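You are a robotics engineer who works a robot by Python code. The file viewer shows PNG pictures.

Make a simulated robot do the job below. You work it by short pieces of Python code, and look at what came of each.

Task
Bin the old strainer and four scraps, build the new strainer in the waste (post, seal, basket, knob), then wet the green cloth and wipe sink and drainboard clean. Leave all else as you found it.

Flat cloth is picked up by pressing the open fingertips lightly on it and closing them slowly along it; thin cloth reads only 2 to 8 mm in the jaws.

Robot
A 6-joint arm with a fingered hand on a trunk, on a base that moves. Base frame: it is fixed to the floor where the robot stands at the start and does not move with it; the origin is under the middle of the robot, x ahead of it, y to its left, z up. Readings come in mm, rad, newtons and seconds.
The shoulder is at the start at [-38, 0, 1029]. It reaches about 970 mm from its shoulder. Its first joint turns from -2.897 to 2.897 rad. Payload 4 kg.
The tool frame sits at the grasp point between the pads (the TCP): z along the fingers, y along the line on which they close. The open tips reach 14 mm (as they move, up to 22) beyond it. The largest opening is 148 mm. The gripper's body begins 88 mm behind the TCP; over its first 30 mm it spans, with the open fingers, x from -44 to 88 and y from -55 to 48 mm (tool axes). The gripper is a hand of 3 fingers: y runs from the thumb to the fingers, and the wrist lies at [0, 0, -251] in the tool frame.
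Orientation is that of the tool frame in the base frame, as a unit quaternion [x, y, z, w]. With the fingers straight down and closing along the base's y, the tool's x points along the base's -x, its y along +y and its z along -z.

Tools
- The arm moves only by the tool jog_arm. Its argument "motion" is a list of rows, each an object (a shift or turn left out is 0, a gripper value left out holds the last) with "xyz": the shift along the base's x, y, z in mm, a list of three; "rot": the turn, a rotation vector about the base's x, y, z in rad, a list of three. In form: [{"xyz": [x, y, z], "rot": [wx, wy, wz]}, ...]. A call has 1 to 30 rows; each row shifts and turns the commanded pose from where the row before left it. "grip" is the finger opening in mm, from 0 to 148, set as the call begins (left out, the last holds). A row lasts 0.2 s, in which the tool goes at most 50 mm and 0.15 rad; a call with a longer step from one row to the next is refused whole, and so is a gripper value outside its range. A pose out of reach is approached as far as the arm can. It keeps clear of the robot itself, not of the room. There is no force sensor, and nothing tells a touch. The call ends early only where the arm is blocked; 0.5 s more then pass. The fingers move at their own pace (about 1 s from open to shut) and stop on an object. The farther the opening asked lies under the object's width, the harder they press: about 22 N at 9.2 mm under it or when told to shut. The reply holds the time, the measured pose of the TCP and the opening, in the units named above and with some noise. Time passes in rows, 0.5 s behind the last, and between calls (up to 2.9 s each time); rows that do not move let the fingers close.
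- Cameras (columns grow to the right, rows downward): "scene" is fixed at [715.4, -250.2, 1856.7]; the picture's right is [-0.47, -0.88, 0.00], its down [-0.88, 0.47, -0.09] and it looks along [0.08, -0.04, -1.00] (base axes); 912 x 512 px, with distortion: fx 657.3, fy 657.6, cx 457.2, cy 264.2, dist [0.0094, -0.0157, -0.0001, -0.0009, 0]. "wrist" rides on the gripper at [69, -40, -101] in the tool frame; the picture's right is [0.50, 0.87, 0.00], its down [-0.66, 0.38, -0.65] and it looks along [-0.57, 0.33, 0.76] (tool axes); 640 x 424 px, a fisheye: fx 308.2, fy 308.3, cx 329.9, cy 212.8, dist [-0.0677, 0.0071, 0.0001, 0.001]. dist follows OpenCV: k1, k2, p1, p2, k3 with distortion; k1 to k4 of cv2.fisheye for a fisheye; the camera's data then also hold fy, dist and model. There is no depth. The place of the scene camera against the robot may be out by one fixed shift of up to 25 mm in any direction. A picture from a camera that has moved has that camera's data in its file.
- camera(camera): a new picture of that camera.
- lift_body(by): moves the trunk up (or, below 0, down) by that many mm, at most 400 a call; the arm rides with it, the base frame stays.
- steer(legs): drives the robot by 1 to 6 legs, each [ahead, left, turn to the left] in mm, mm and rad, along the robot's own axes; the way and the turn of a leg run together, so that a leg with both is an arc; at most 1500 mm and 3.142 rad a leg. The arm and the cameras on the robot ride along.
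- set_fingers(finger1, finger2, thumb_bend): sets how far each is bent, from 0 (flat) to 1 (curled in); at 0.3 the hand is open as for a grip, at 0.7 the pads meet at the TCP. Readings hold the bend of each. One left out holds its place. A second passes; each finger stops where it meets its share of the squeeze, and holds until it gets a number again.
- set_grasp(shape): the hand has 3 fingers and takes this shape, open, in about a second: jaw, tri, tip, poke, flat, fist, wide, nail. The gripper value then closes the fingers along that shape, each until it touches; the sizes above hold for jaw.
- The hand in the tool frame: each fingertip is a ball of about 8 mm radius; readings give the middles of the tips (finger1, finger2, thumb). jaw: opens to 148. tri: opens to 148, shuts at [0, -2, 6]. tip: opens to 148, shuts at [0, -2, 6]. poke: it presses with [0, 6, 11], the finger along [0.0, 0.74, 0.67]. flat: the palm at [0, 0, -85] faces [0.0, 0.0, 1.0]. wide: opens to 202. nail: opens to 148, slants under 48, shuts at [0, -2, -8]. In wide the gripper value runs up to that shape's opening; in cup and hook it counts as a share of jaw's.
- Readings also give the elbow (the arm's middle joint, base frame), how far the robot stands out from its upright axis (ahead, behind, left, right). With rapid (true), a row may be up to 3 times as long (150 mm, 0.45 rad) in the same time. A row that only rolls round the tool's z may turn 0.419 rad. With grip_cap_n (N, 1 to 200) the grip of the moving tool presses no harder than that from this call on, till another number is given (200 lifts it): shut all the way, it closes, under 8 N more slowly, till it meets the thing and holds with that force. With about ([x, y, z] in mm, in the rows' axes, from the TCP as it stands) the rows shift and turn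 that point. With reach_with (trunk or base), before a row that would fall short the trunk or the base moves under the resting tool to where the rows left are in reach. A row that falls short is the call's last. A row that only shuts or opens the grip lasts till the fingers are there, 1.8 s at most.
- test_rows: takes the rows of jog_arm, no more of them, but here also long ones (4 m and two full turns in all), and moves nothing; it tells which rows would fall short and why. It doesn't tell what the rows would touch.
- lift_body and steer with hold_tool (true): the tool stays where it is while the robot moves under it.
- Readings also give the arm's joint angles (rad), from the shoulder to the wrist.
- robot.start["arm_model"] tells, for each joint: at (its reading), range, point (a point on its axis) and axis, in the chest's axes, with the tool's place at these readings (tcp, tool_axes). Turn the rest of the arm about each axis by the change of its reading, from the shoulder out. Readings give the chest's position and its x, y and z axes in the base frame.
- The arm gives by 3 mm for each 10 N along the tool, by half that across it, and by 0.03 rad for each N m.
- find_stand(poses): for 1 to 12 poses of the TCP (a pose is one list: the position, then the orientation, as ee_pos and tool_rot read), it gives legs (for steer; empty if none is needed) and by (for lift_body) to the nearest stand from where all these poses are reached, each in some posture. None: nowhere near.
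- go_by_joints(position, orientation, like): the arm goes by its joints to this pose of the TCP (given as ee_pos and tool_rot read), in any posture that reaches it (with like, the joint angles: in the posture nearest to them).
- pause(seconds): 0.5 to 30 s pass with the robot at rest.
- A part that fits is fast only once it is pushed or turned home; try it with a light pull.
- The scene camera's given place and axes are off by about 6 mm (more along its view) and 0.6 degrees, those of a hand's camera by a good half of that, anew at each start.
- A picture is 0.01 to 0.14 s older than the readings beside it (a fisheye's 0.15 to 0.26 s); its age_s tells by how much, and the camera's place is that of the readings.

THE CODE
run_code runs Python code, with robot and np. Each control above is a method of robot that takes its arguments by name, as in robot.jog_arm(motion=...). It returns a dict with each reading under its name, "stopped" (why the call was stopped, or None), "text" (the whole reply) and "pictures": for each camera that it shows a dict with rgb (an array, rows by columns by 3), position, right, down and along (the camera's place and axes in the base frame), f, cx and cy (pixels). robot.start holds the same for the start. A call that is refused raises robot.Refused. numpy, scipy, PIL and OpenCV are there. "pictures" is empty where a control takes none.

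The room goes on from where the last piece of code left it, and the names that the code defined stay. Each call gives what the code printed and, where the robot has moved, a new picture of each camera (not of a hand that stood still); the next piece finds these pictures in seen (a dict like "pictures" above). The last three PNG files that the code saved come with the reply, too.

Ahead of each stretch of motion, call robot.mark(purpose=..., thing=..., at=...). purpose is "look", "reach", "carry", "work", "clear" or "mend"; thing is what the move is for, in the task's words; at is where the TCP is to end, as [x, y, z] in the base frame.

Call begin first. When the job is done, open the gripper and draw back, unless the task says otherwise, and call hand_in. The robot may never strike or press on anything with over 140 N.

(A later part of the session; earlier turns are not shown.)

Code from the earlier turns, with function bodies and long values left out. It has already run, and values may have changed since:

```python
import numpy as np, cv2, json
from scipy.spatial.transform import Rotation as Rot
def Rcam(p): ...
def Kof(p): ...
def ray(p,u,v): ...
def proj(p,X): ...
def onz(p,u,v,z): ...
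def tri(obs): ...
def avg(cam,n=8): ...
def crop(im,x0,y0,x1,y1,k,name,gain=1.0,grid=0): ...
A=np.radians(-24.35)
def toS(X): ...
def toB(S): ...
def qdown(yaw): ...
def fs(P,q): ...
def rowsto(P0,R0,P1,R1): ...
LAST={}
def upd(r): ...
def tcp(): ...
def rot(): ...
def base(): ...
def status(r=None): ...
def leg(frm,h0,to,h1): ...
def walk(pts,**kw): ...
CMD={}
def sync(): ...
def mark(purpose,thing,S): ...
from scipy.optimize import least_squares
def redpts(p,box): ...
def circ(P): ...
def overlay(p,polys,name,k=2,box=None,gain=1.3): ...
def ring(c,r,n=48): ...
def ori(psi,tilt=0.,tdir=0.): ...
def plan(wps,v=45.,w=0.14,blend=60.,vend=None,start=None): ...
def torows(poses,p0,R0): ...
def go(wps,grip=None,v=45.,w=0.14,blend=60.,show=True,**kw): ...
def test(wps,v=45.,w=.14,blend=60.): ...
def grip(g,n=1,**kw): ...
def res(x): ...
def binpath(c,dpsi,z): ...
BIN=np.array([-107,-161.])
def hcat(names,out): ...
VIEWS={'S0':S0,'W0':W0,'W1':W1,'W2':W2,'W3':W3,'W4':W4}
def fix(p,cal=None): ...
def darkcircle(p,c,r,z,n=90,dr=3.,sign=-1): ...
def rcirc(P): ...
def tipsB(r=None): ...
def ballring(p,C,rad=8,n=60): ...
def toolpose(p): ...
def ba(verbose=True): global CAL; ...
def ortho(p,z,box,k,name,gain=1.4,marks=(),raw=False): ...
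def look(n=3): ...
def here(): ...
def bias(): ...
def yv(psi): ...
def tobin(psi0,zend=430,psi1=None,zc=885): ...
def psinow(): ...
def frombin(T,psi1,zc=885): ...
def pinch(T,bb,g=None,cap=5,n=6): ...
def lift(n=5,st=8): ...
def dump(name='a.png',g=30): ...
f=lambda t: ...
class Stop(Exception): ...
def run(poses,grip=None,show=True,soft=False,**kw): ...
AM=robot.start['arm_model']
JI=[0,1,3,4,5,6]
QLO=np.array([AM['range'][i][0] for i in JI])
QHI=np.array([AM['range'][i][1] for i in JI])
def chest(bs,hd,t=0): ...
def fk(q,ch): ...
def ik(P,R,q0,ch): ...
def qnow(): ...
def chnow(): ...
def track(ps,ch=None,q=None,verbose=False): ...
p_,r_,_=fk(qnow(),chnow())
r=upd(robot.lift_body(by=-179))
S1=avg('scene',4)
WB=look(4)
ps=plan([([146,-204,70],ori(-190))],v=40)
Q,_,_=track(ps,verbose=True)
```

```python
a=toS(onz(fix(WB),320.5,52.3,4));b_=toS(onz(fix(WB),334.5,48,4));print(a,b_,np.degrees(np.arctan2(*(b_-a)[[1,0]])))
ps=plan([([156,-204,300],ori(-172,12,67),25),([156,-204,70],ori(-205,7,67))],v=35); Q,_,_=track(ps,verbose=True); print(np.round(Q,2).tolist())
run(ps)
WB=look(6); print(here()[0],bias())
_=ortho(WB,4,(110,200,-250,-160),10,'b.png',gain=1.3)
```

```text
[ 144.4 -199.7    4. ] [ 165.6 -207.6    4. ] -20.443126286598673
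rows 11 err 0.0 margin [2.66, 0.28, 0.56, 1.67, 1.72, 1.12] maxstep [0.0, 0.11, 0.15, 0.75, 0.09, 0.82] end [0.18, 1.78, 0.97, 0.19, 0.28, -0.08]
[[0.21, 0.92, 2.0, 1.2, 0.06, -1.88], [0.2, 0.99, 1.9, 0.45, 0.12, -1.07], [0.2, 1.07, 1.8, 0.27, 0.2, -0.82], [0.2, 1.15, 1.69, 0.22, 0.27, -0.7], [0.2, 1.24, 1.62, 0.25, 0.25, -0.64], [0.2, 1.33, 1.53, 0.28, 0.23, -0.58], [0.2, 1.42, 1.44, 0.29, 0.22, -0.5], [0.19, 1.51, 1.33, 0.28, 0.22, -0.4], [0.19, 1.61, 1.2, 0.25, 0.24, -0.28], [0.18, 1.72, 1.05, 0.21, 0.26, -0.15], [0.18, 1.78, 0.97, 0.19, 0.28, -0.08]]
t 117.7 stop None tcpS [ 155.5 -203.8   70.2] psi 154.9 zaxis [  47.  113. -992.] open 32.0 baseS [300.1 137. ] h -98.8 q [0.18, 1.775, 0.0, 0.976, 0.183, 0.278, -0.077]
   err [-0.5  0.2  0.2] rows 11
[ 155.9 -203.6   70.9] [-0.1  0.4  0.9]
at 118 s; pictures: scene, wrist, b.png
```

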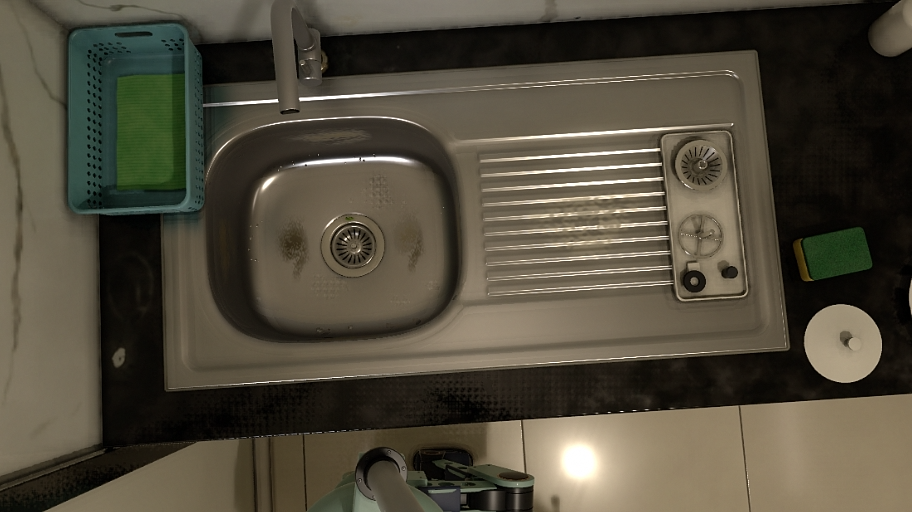

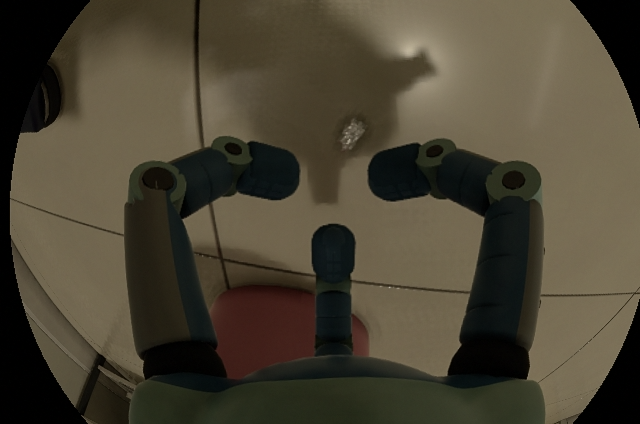

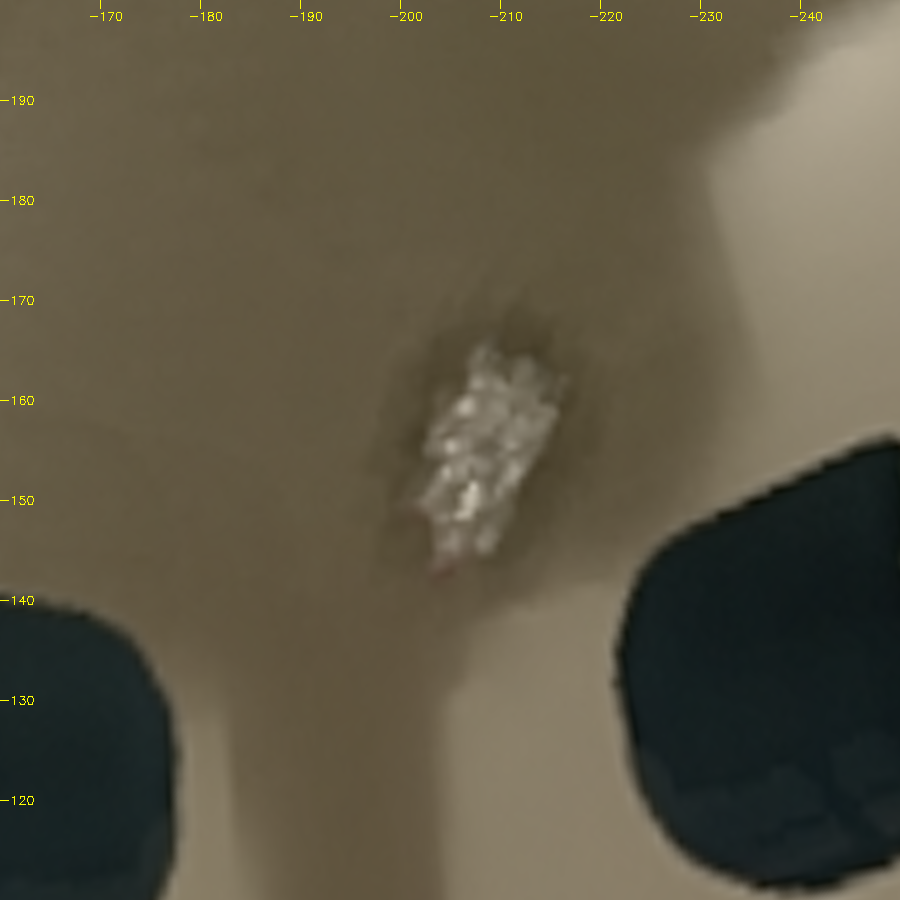

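```python
T=np.array([150.3,-206.5,3.]); bb=np.array([0,.3,.7]); R=ori(-228)
ps=plan([(T-bb+[0,0,14],R,15),(T-bb,R,5)],blend=4); track(ps,verbose=True)
run(ps,grip=27,grip_cap_n=20)
print('down',here()[0],LAST['opening'],LAST['fingertips'])
p1=look(2)
crop(p1['rgb'],250,130,420,280,5,'a.png',1.7,10)
```

```text
rows 8 err 0.0 margin [2.68, 0.02, 0.56, 2.62, 1.74, 2.66] maxstep [0.0, 0.05, 0.07, 0.02, 0.02, 0.12] end [0.18, 2.04, 0.6, 0.17, 0.27, 0.35]
t 119.7 stop None tcpS [ 150.5 -206.1    0.5] psi 132.1 zaxis [   -0.    -2. -1000.] open 26.5 baseS [300.1 137. ] h -98.8 q [0.183, 2.047, 0.0, 0.588, 0.173, 0.267, 0.335]
   err [ 0.2  0.7 -1.8] rows 8
down [ 150.2 -207.8    1.3] 26.5 [[17.7, 10.9, -7.8], [-18.3, 10.7, -7.9], [0.3, -21.1, -7.9]]
at 120 s; pictures: scene, wrist, a.png
```

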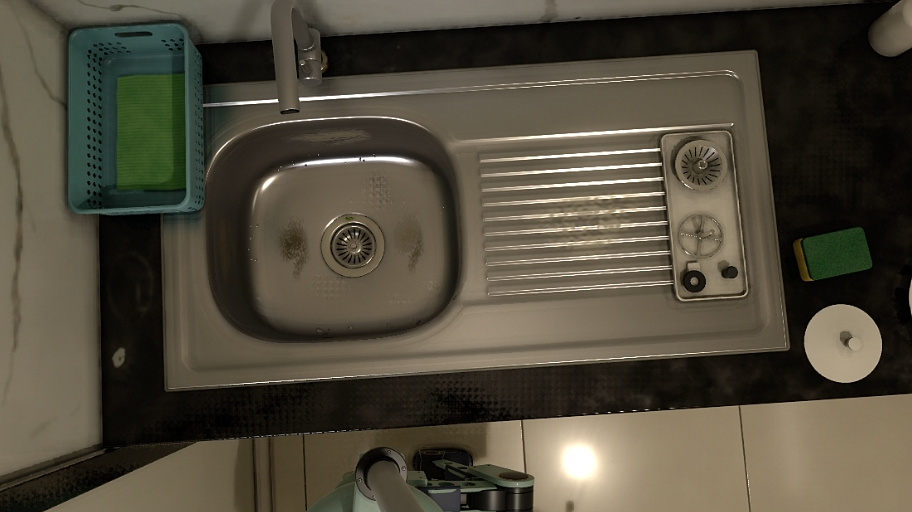

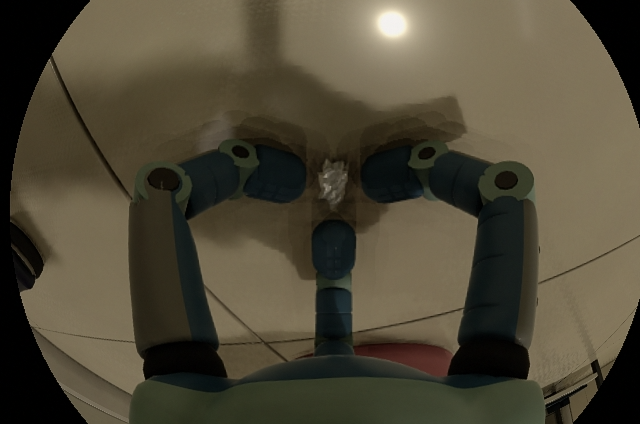

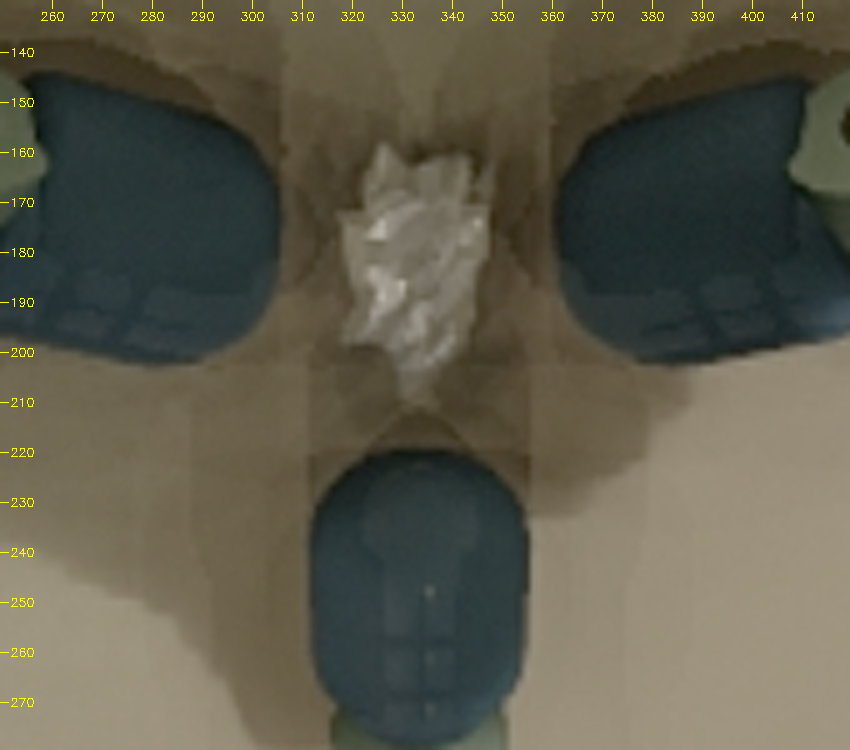

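```python
grip(0,n=10,grip_cap_n=7); print(here()[0])
p1=look(2)
lift()
p=look();crop(p1['rgb'],250,130,420,280,5,'a.png',1.7,10);crop(p['rgb'],250,100,420,280,5,'b.png',1.7,10)
```

```text
open 0.0 [[6.4, 3.7, -8.2], [-4.3, 3.4, -8.6], [-0.3, -8.4, -8.1]] [0.74, 0.75, 0.63] None
[ 148.  -208.9    3. ]
lifted 0.0 [[7.4, 3.4, -7.8], [-5.0, 2.5, -7.8], [-0.3, -8.4, -8.1]]
at 124 s; pictures: scene, wrist, a.png, b.png
```

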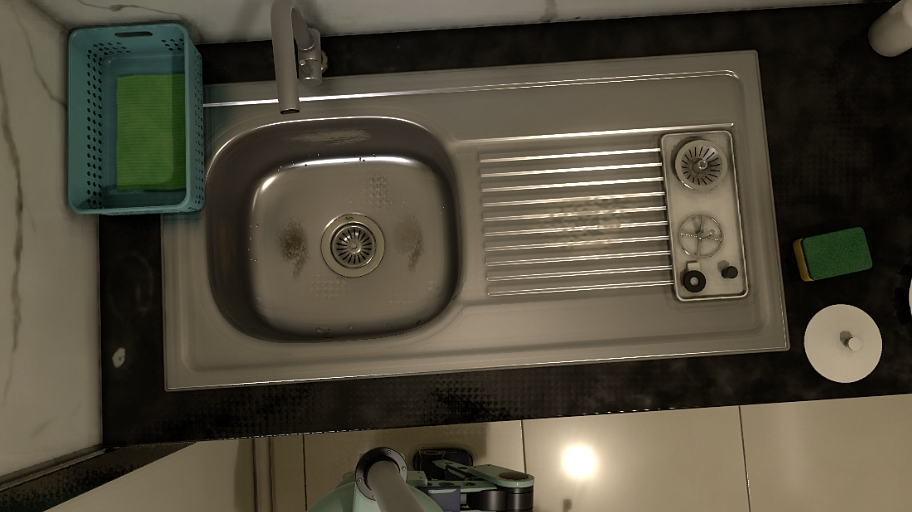

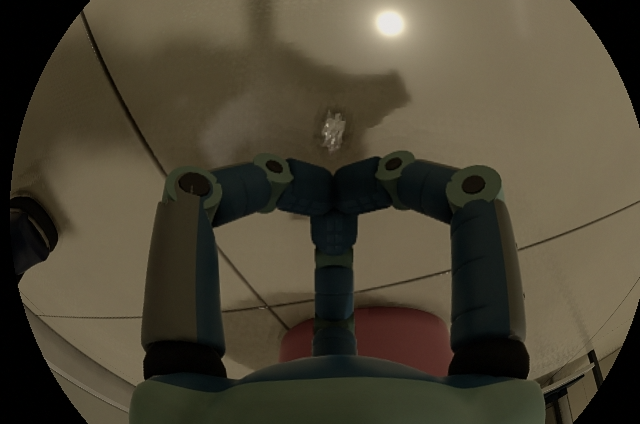

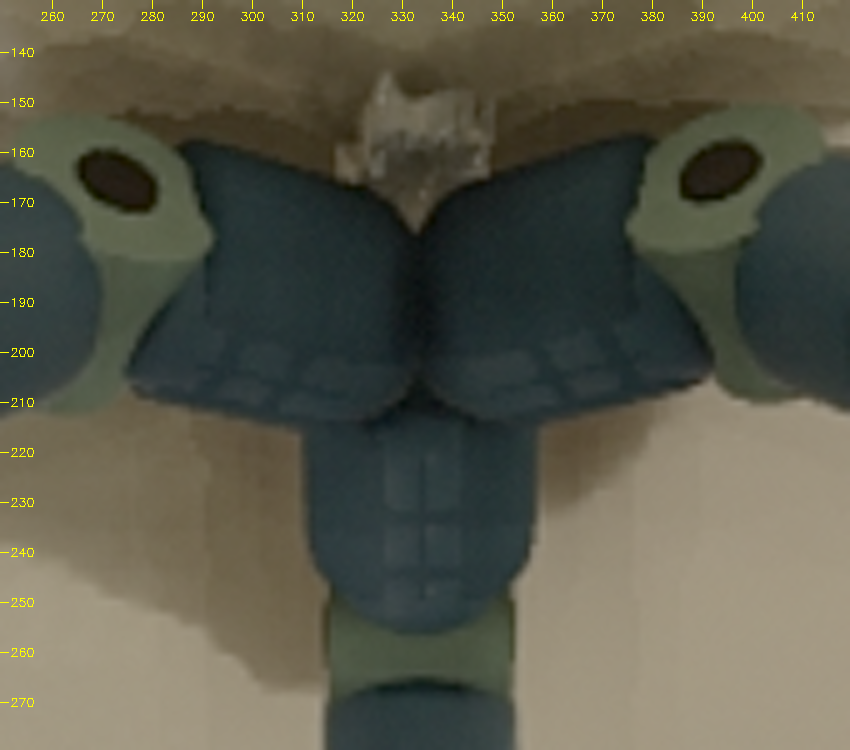

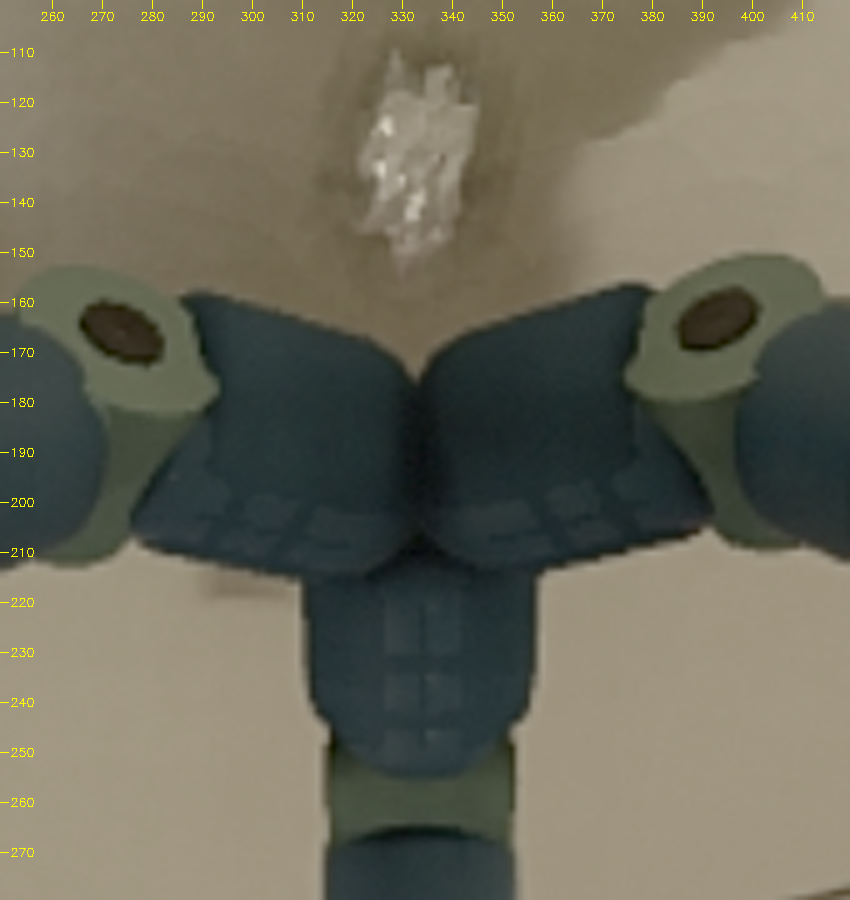

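```python
def linepts(p,pts,rad=7):
    g=cv2.GaussianBlur(p['rgb'].astype(np.float32).mean(2),(0,0),.8); out=[]
    for (u,v,ax) in pts:
        t=np.linspace(-rad,rad,71).astype(np.float32)
        U=(u+t*(ax==0)).astype(np.float32);V=(v+t*(ax==1)).astype(np.float32)
        i=np.argmin(cv2.remap(g,U[None],V[None],cv2.INTER_CUBIC)[0]); out.append((U[i],V[i]))
    return out
L1=linepts(p1,[(56,62,0),(65,90,0),(80,122,0),(100,158,0),(115,180,0),(232,312,0),(255,332,0)],10)
L2=linepts(p,[(86,20,0),(97,50,0),(110,82,0),(128,118,0),(150,155,0),(240,278,0),(262,302,0)],10)
print(np.round(L1),np.round(L2))
for z in (0,-4,-8):
    print(z,np.array([toS(onz(fix(p1),*q,z))[:2] for q in L1]).tolist().__repr__()[:0],[np.round(toS(onz(fix(p1),*q,z))[:2],1).tolist() for q in L1],'\n  ',[np.round(toS(onz(fix(p),*q,z))[:2],1).tolist() for q in L2])
print(here()[0],bias())
```

```text
[[ 46.  62.]
 [ 63.  90.]
 [ 80. 122.]
 [101. 158.]
 [116. 180.]
 [229. 312.]
 [251. 332.]] [[ 85.  20.]
 [ 97.  50.]
 [112.  82.]
 [131. 118.]
 [153. 155.]
 [243. 278.]
 [264. 302.]]
0  [[269.7, -101.7], [248.3, -105.8], [227.7, -106.1], [204.5, -106.4], [189.8, -106.9], [70.6, -108.4], [39.9, -109.1]] 
   [[287.4, -102.4], [263.2, -102.5], [238.6, -102.8], [211.6, -103.1], [183.4, -103.6], [63.4, -105.3], [27.5, -106.0]]
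-4  [[271.6, -96.9], [249.4, -101.1], [227.9, -101.4], [203.9, -101.8], [188.6, -102.2], [64.9, -103.8], [33.0, -104.5]] 
   [[289.2, -98.9], [264.3, -99.0], [239.0, -99.3], [211.3, -99.6], [182.3, -100.1], [59.0, -101.9], [22.1, -102.6]]
-8  [[273.4, -92.0], [250.4, -96.4], [228.2, -96.7], [203.3, -97.1], [187.5, -97.5], [59.3, -99.2], [26.2, -99.9]] 
   [[291.0, -95.4], [265.5, -95.5], [239.5, -95.8], [211.0, -96.1], [181.2, -96.6], [54.5, -98.4], [16.6, -99.2]]
[ 150.2 -206.7   40.8] [-0.1  0.1 -1.5]
at 124 s; pictures: none, as the robot has not moved
```

```python
r=walk([(286,105,-104)],hold_tool=True)
if r['stopped']: raise Stop()
p=look(4); print(here()[0],bias())
print([np.round(toS(onz(fix(p),*q,0))[:2],1).tolist() for q in [(332.5,131)]])
_=ortho(p,0,(110,200,-250,-160),8,'b.png',gain=1.3)
ps=plan([([150,-206,-8],ori(-228))],v=15);track(ps,verbose=True)
```

```text
t 126.4 stop None tcpS [ 149.5 -207.7   40.6] psi 132.2 zaxis [   -9.     8. -1000.] open 0.0 baseS [283.  106.4] h -103.9 q [0.11, 1.829, 0.0, 1.056, 0.84, 0.026, -0.358]
[ 149.4 -206.8   39.7] [-0.1  0.9 -0.9]
[[157.8, -209.5]]
rows 5 err 0.0 margin [2.75, 0.02, 0.67, 2.45, 1.85, 2.68] maxstep [0.0, 0.06, 0.1, 0.12, 0.04, 0.12] end [0.11, 2.04, 0.7, 0.17, 0.16, 0.32]
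at 126 s; pictures: scene, wrist, b.png
```

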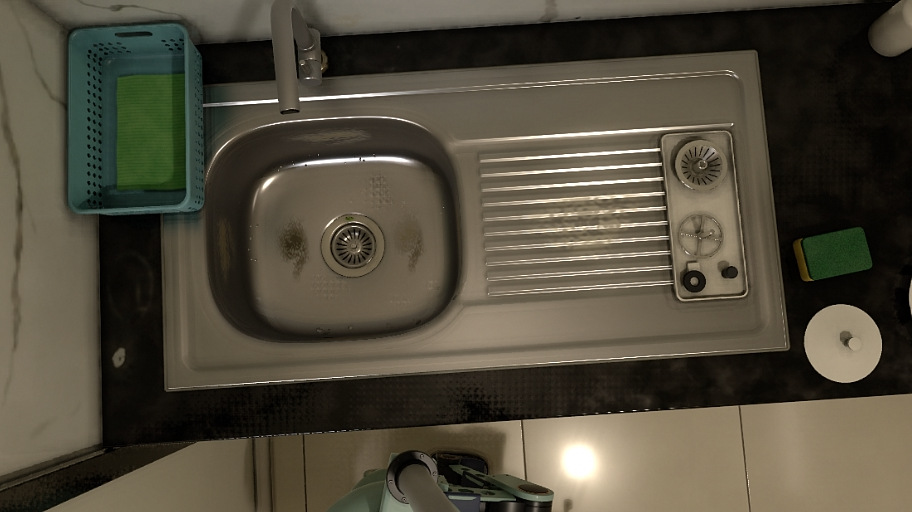

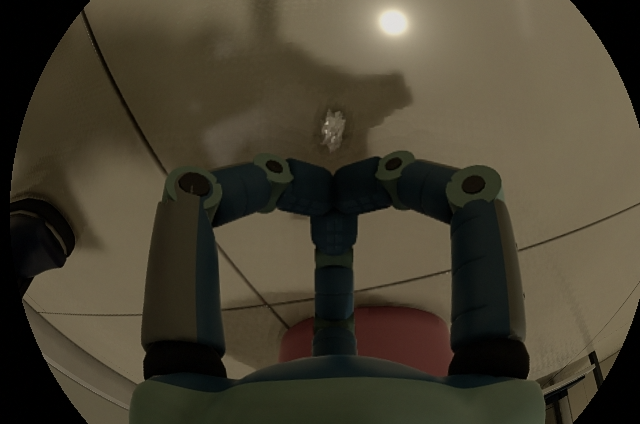

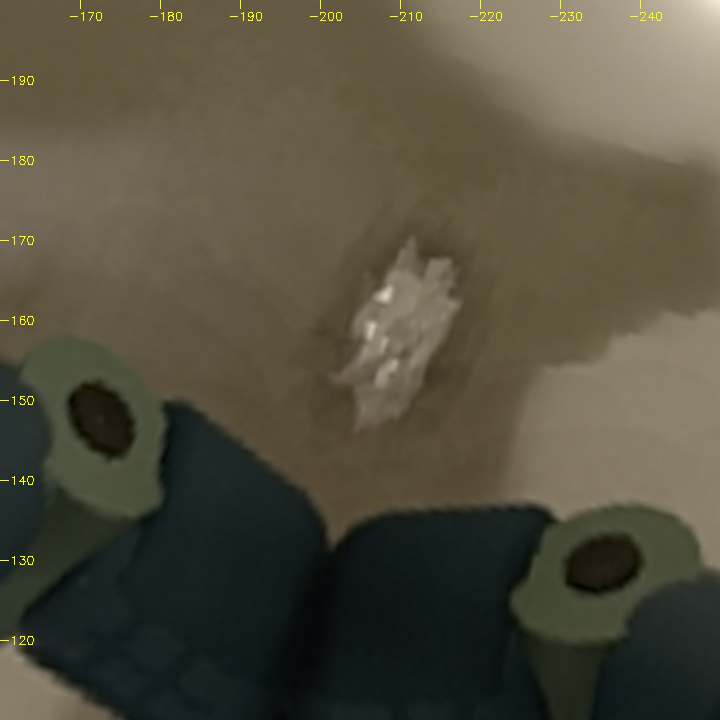

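```python
T=np.array([153.3,-208,-6.]); R=ori(-228)
ps=plan([(T+[0,0,16],R,6),(T,R,5)],blend=4)
run(ps,grip=27,grip_cap_n=20)
print('down',here()[0],LAST['opening'],LAST['fingertips'])
p1=look(2)
crop(p1['rgb'],250,130,420,280,5,'a.png',1.7,10)
```

```text
t 128.9 stop None tcpS [ 152.1 -207.5   -2.1] psi 132.2 zaxis [   -2.    -2. -1000.] open 29.0 baseS [282.9 106.3] h -103.9 q [0.105, 2.002, 0.0, 0.766, 0.187, 0.133, 0.302]
   err [-1.2  0.5  3.9] rows 10
down [ 151.8 -207.6   -2.2] 29.0 [[17.9, 9.8, -9.1], [-18.7, 10.7, -9.3], [-1.0, -21.7, -9.4]]
at 129 s; pictures: scene, wrist, a.png
```

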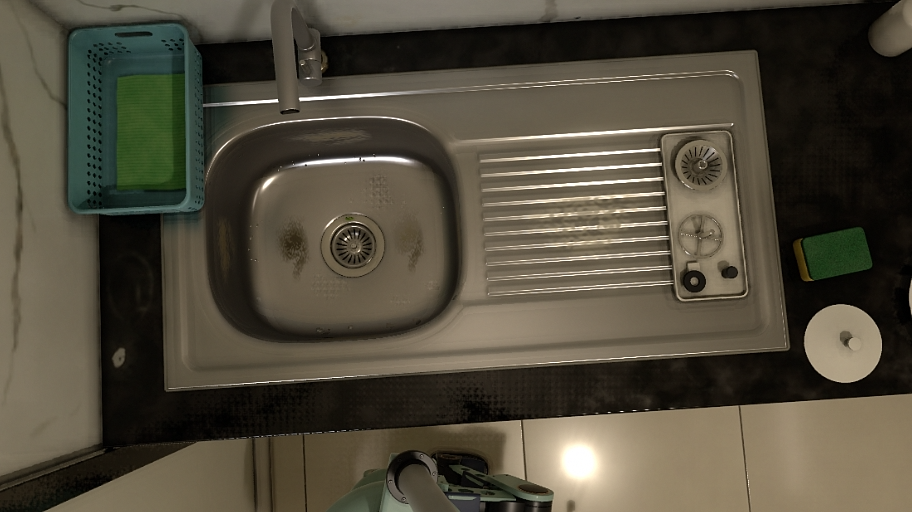

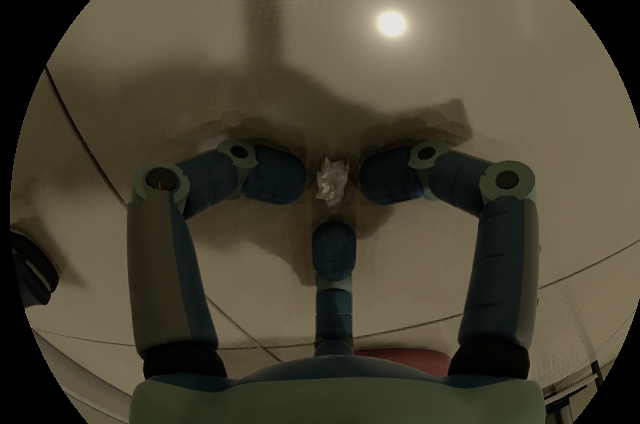

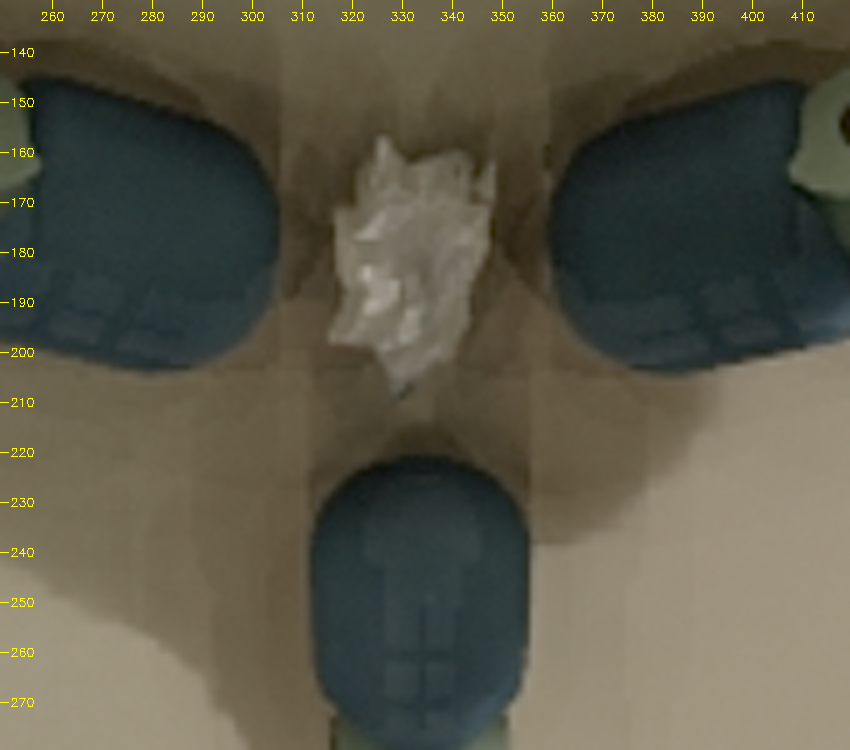

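```python
p=toS(CMD['p'])
run([(toB(p+[0,0,1]),CMD['R'])]*11,grip=0,grip_cap_n=7,show=False); print(LAST['opening'],LAST['fingertips'],here()[0])
p1=look(2);crop(p1['rgb'],250,130,420,280,5,'a.png',1.7,10)
if LAST['opening']>4:
    lift()
    p=look();crop(p['rgb'],250,100,420,280,5,'b.png',1.7,10)
```

```text
16.0 [[10.1, 6.2, -10.9], [-10.8, 5.9, -11.0], [-0.5, -13.9, -10.1]] [ 154.1 -206.9   -3.2]
lifted 12.8 [[10.7, 5.9, -9.4], [-9.8, 7.4, -10.5], [0.4, -12.8, -8.5]]
at 133 s; pictures: scene, wrist, a.png, b.png
```

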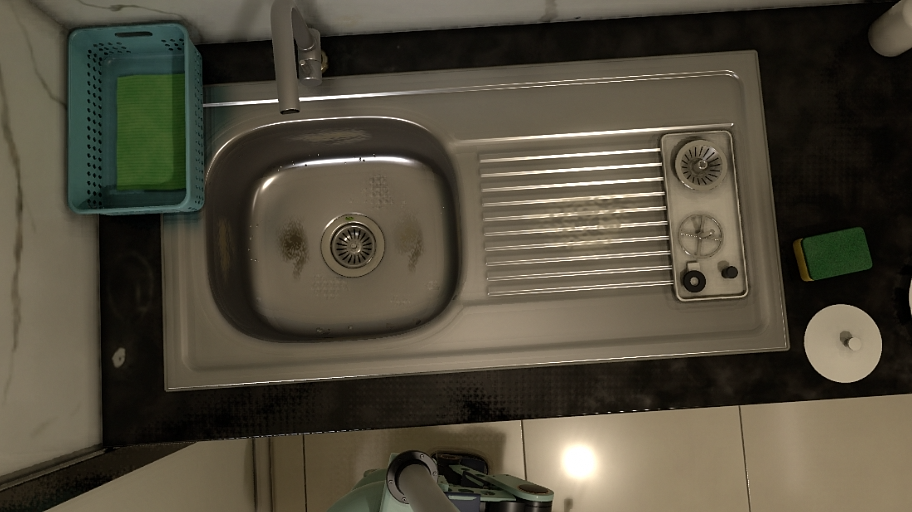

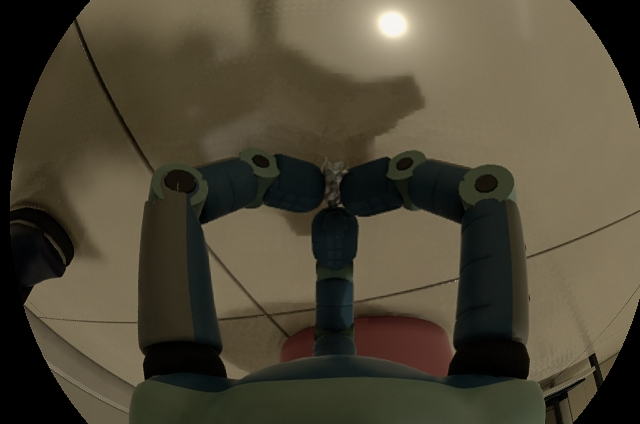

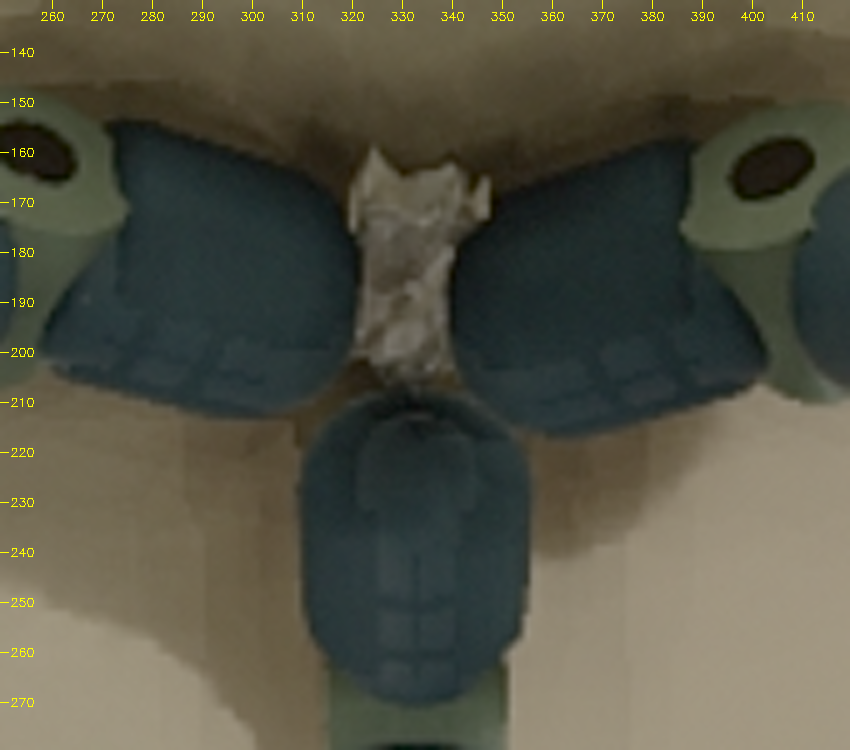

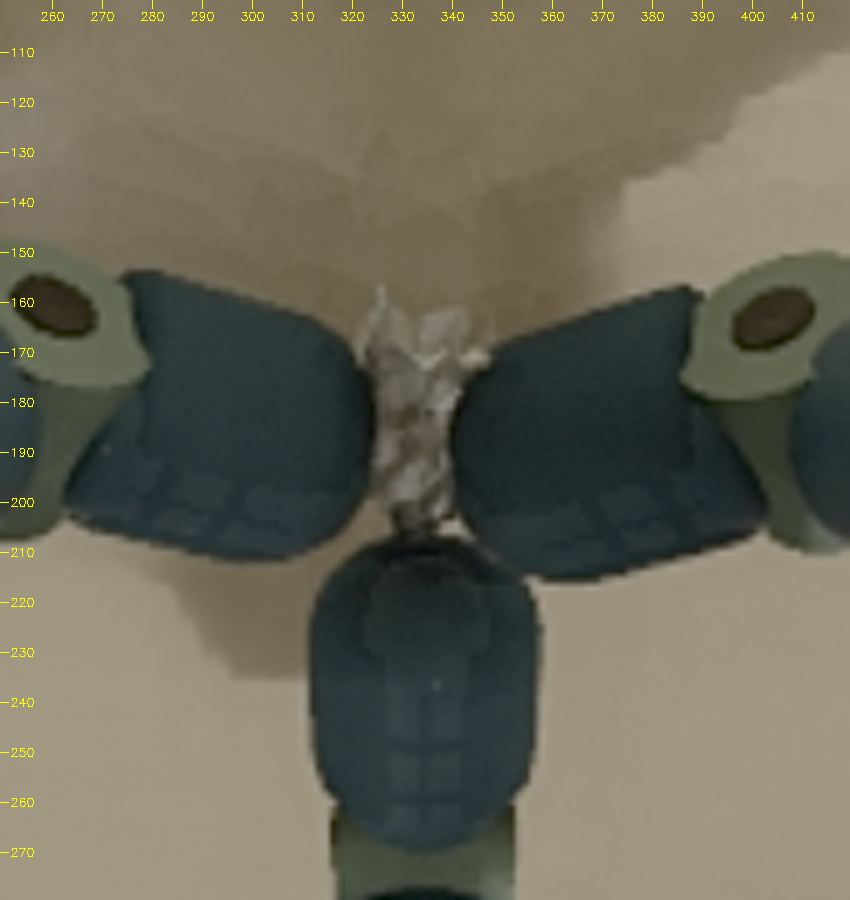

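```python
mark('mend','scrap (dropped on the floor)',[-105,-160,330])
ps=plan([([150,-225,120],ori(-228,8,67),22),([130,-235,340],ori(-228,10,67)),([-105,-160,335],ori(-228,3,35))],v=40,blend=70); Q,e,m=track(ps,verbose=True); print(np.round(Q[:,3:],2).tolist())
if e<1 and m.min()>0.05:
    r=run(ps)
    p=look(); overlay(fix(p),[ring([*BIN,269],117,100)],'a.png',gain=1.6)
```

```text
rows 17 err 0.0 margin [2.22, 0.24, 0.76, 2.29, 1.68, 2.5] maxstep [0.08, 0.11, 0.12, 0.21, 0.04, 0.2] end [0.64, 1.12, 1.58, 0.48, 0.33, -0.5]
[[0.57, 0.05, -0.08], [0.36, 0.08, 0.13], [0.26, 0.12, 0.23], [0.2, 0.16, 0.28], [0.19, 0.18, 0.3], [0.2, 0.17, 0.27], [0.21, 0.17, 0.26], [0.21, 0.17, 0.26], [0.19, 0.2, 0.26], [0.17, 0.23, 0.25], [0.22, 0.23, 0.13], [0.29, 0.22, -0.01], [0.36, 0.23, -0.15], [0.41, 0.25, -0.28], [0.45, 0.28, -0.39], [0.47, 0.31, -0.47], [0.48, 0.33, -0.5]]
t 136.5 stop None tcpS [-103.7 -159.1  335.5] psi 132.0 zaxis [  47.   31. -998.] open 9.6 baseS [283.  106.4] h -103.9 q [0.644, 1.114, 0.0, 1.592, 0.48, 0.333, -0.504]
   err [1.3 0.9 0.5] rows 17
at 136 s; pictures: scene, wrist, a.png
```

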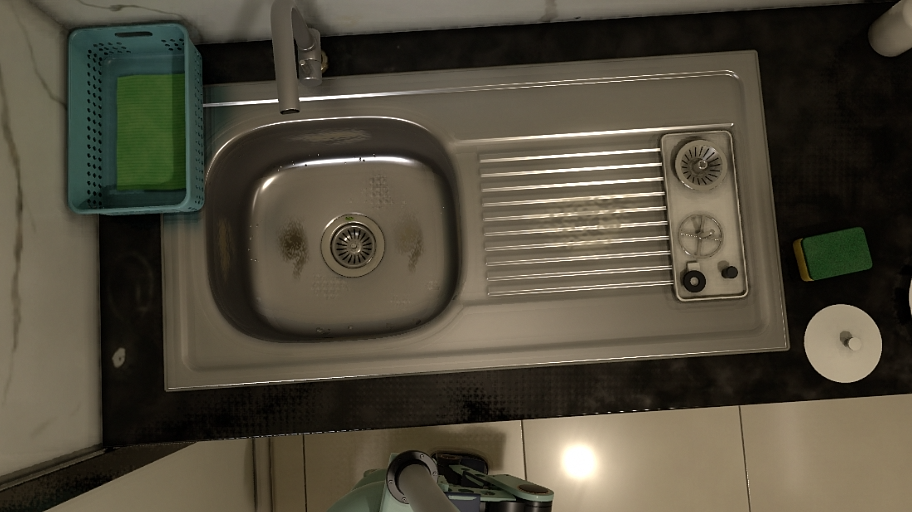

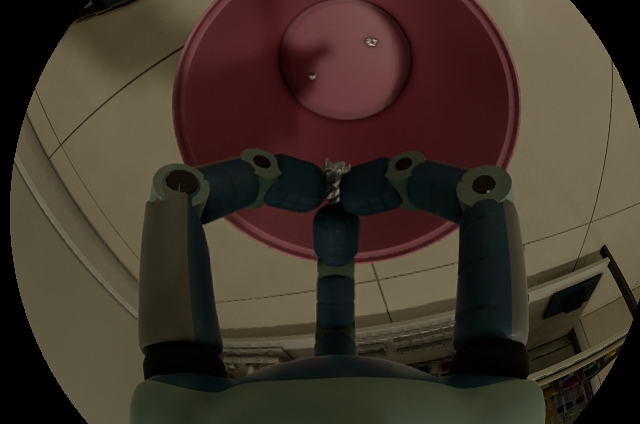

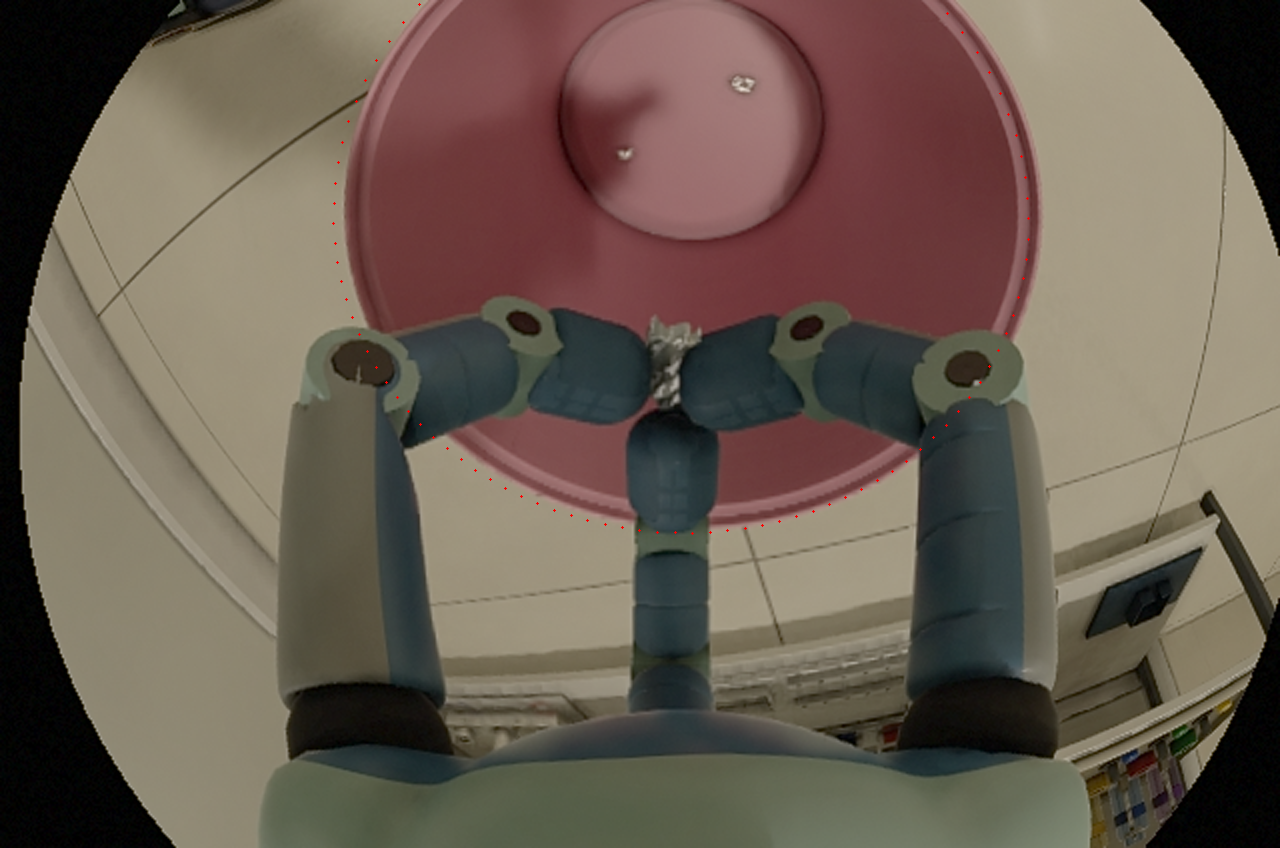

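```python
mark('clear','scrap',toS(CMD['p']))
grip(24,grip_cap_n=20)
p=look(); crop(p['rgb'],260,0,430,230,4,'a.png',1.6,10)
b,h=base(); lg=leg(b,h,toB([386,216,0]),A)
pos=b[:2].copy();hh=h;mx=[]
for i in range(100):
    pos=pos+Rot.from_euler('z',hh).apply([lg[0]/100,lg[1]/100,0])[:2];hh+=lg[2]/100
    mx.append(toS(np.r_[pos,0]+Rot.from_euler('z',hh).apply([-70,245,0]))[0]+48)
print('mast max d',max(mx))
mark('reach','scrap',[975,245,700])
r=upd(robot.lift_body(by=179)); sync()
ps=plan([([-105,-160,940],ori(-224))],v=48); Q,e,m=track(ps,verbose=True)
run(ps)
```

```text
open 23.9 [[15.9, 9.5, -8.0], [-16.7, 10.5, -7.7], [-0.6, -19.7, -9.4]] [0.7, 0.69, 0.56] None
mast max d 600.254652466619
rows 10 err 0.0 margin [2.14, 0.95, 0.76, 2.55, 1.02, 2.67] maxstep [0.01, 0.12, 0.09, 0.03, 0.1, 0.01] end [0.72, 0.29, 1.73, 0.15, 0.99, -0.28]
t 143.3 stop None tcpS [-106.4 -157.1  942.1] psi 136.1 zaxis [    3.    -5. -1000.] open 24.0 baseS [283.  106.4] h -103.9 q [0.733, 0.284, 0.0, 1.731, 0.155, 0.991, -0.29]
   err [-1.4  2.9  2.1] rows 10
at 143 s; pictures: scene, wrist, a.png
```

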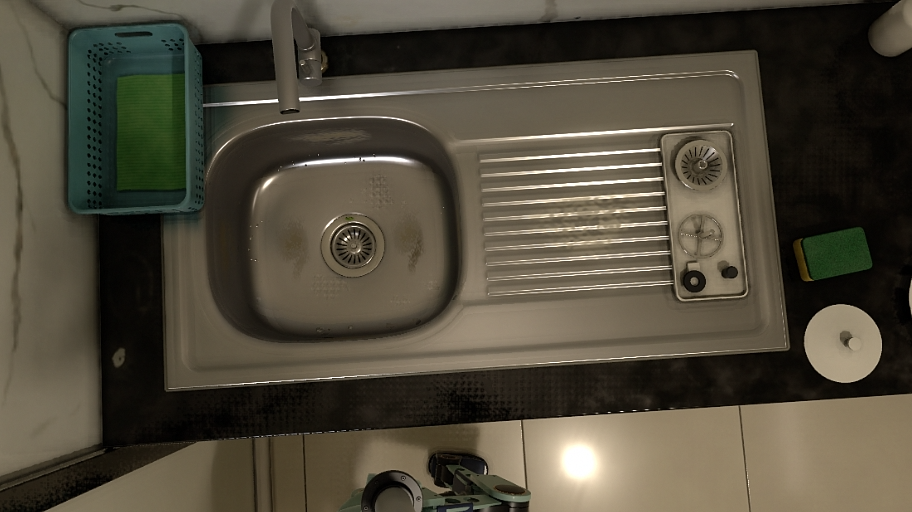

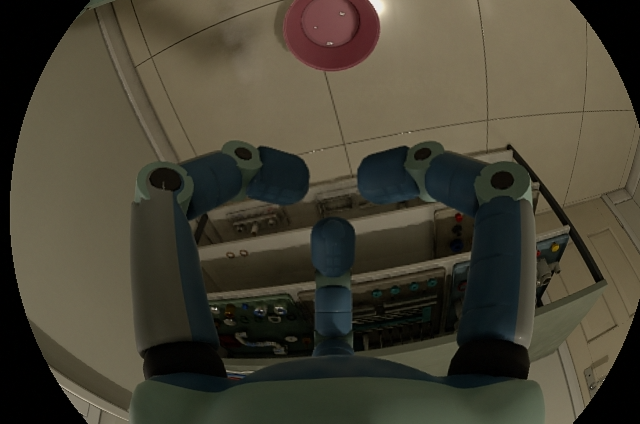

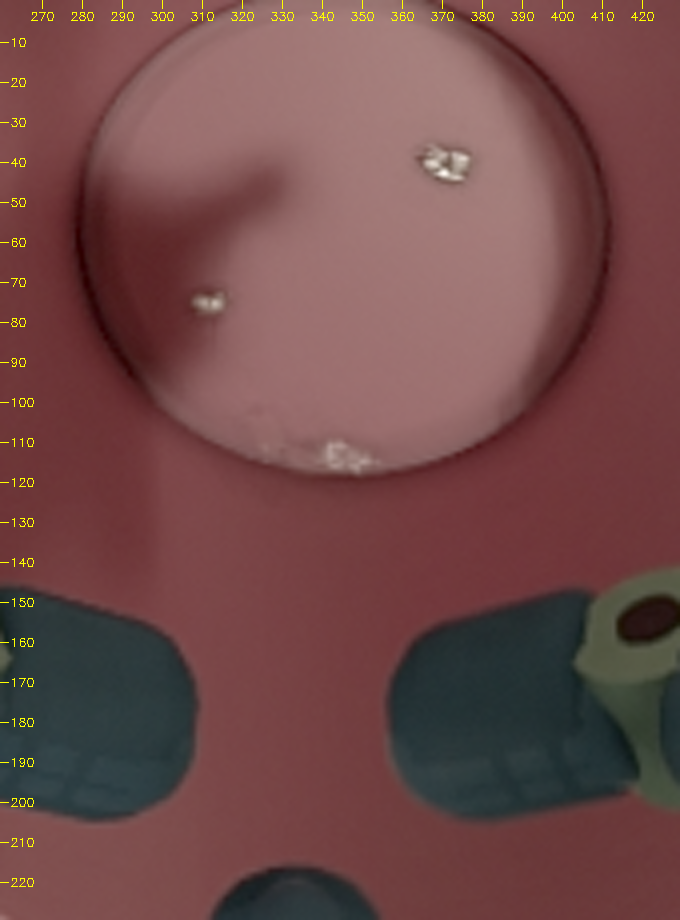

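```python
r=walk([(300,150,-55),(386,216,0)])
if r['stopped']: raise Stop()
WT=look(4); VIEWS['WT']=WT
ps=plan([([870,200,885],ori(-120)),([975,245.5,690],ori(-120,1.5,5))],v=48,blend=100); Q,e,m=track(ps,verbose=True); print([toS(q[0]).round() for q in ps])
run(ps,grip=22)
WC=look(5); print(here()[0],bias())
_=ortho(WC,641,(900,1010,190,300),9,'b.png',gain=1.6)
```

```text
t 148.2 stop None tcpS [737.7 -92.5 942.4] psi -119.6 zaxis [    2.     4. -1000.] open 24.0 baseS [390.7 217.1] h 0.2 q [0.731, 0.284, 0.0, 1.731, 0.154, 0.991, -0.286]
rows 13 err 0.0 margin [2.18, 1.14, 0.74, 2.71, 1.04, 2.43] maxstep [0.1, 0.11, 0.11, 0.02, 0.03, 0.11] end [-0.04, 0.92, 1.27, -0.01, 0.74, 0.57]
[array([748., -70., 938.]), array([766., -30., 930.]), array([784.,  10., 922.]), array([802.,  50., 915.]), array([820.,  90., 907.]), array([838., 129., 898.]), array([859., 165., 881.]), array([881., 194., 856.]), array([903., 213., 822.]), array([924., 224., 784.]), array([945., 232., 746.]), array([966., 241., 707.]), array([975., 246., 690.])]
t 151.1 stop None tcpS [977.3 242.5 689.5] psi -120.1 zaxis [   24.     0. -1000.] open 22.2 baseS [390.7 217.1] h 0.2 q [-0.038, 0.922, 0.0, 1.253, -0.012, 0.756, 0.574]
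   err [ 2.3 -3.  -0.5] rows 13
[977.6 242.1 689. ] [ 2.6 -3.4 -1. ]
at 151 s; pictures: scene, wrist, b.png
```

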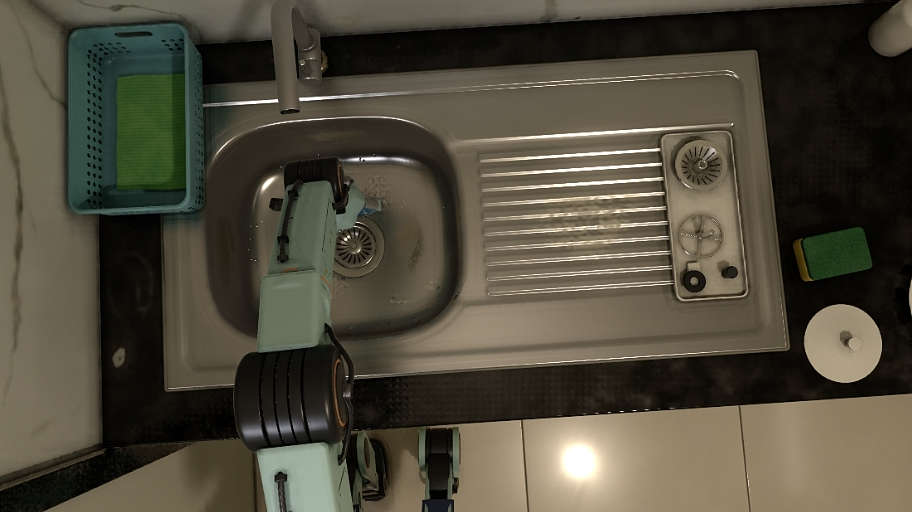

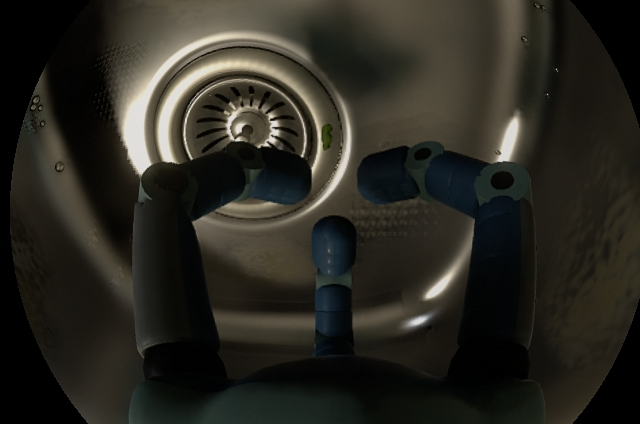

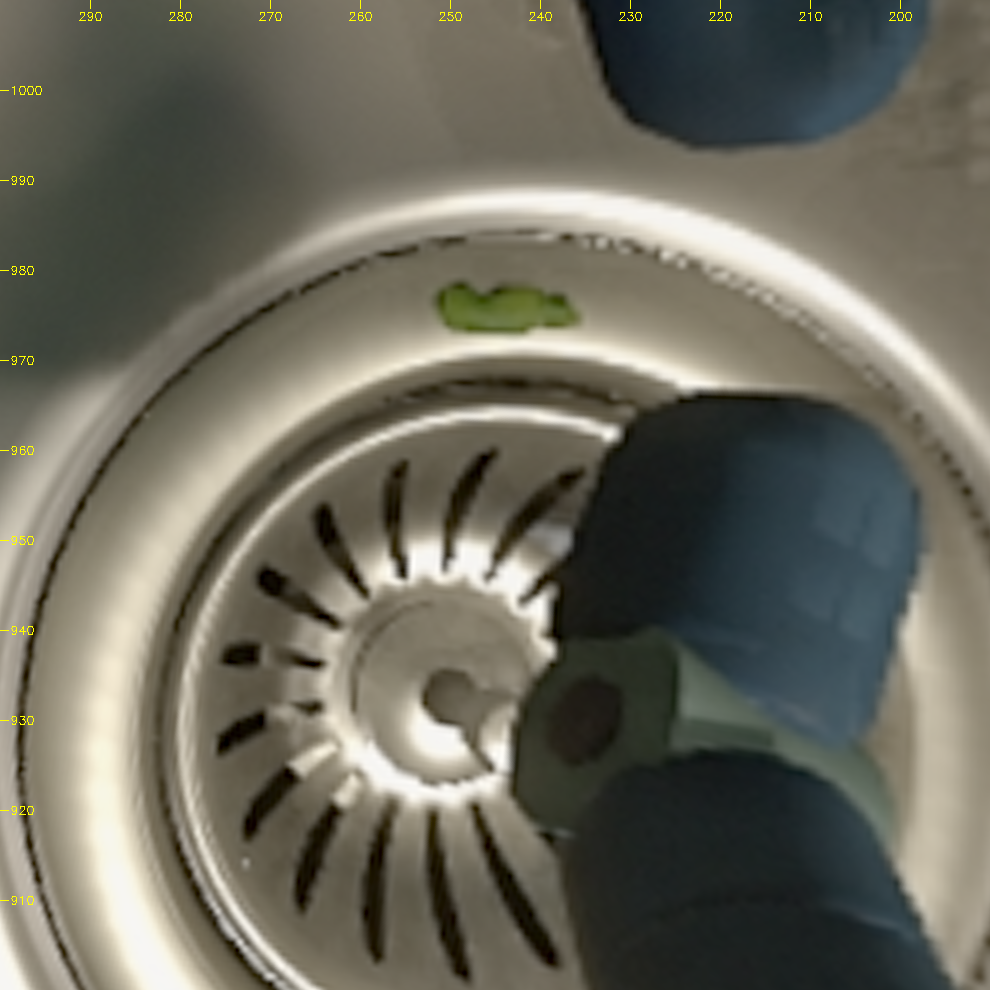

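```python
mark('reach','scrap',[975.7,240.5,642])
T=np.array([975.7,240.5,639.5]); bb=np.array([2.6,-3.,-.5]); R=ori(-120,3.5,5)
go([(T-bb+[0,0,14],R,18),(T-bb,R,5)],blend=4,show=False)
a=here()[0];print('down',a,LAST['opening'],LAST['fingertips'])
p1=look(2);crop(p1['rgb'],250,130,420,280,5,'a.png',1.7,10)
```

```text
down [975.8 241.4 644.5] 23.1 [[15.8, 9.2, -9.2], [-16.7, 9.4, -9.0], [-0.3, -18.6, -8.0]]
at 153 s; pictures: scene, wrist, a.png
```

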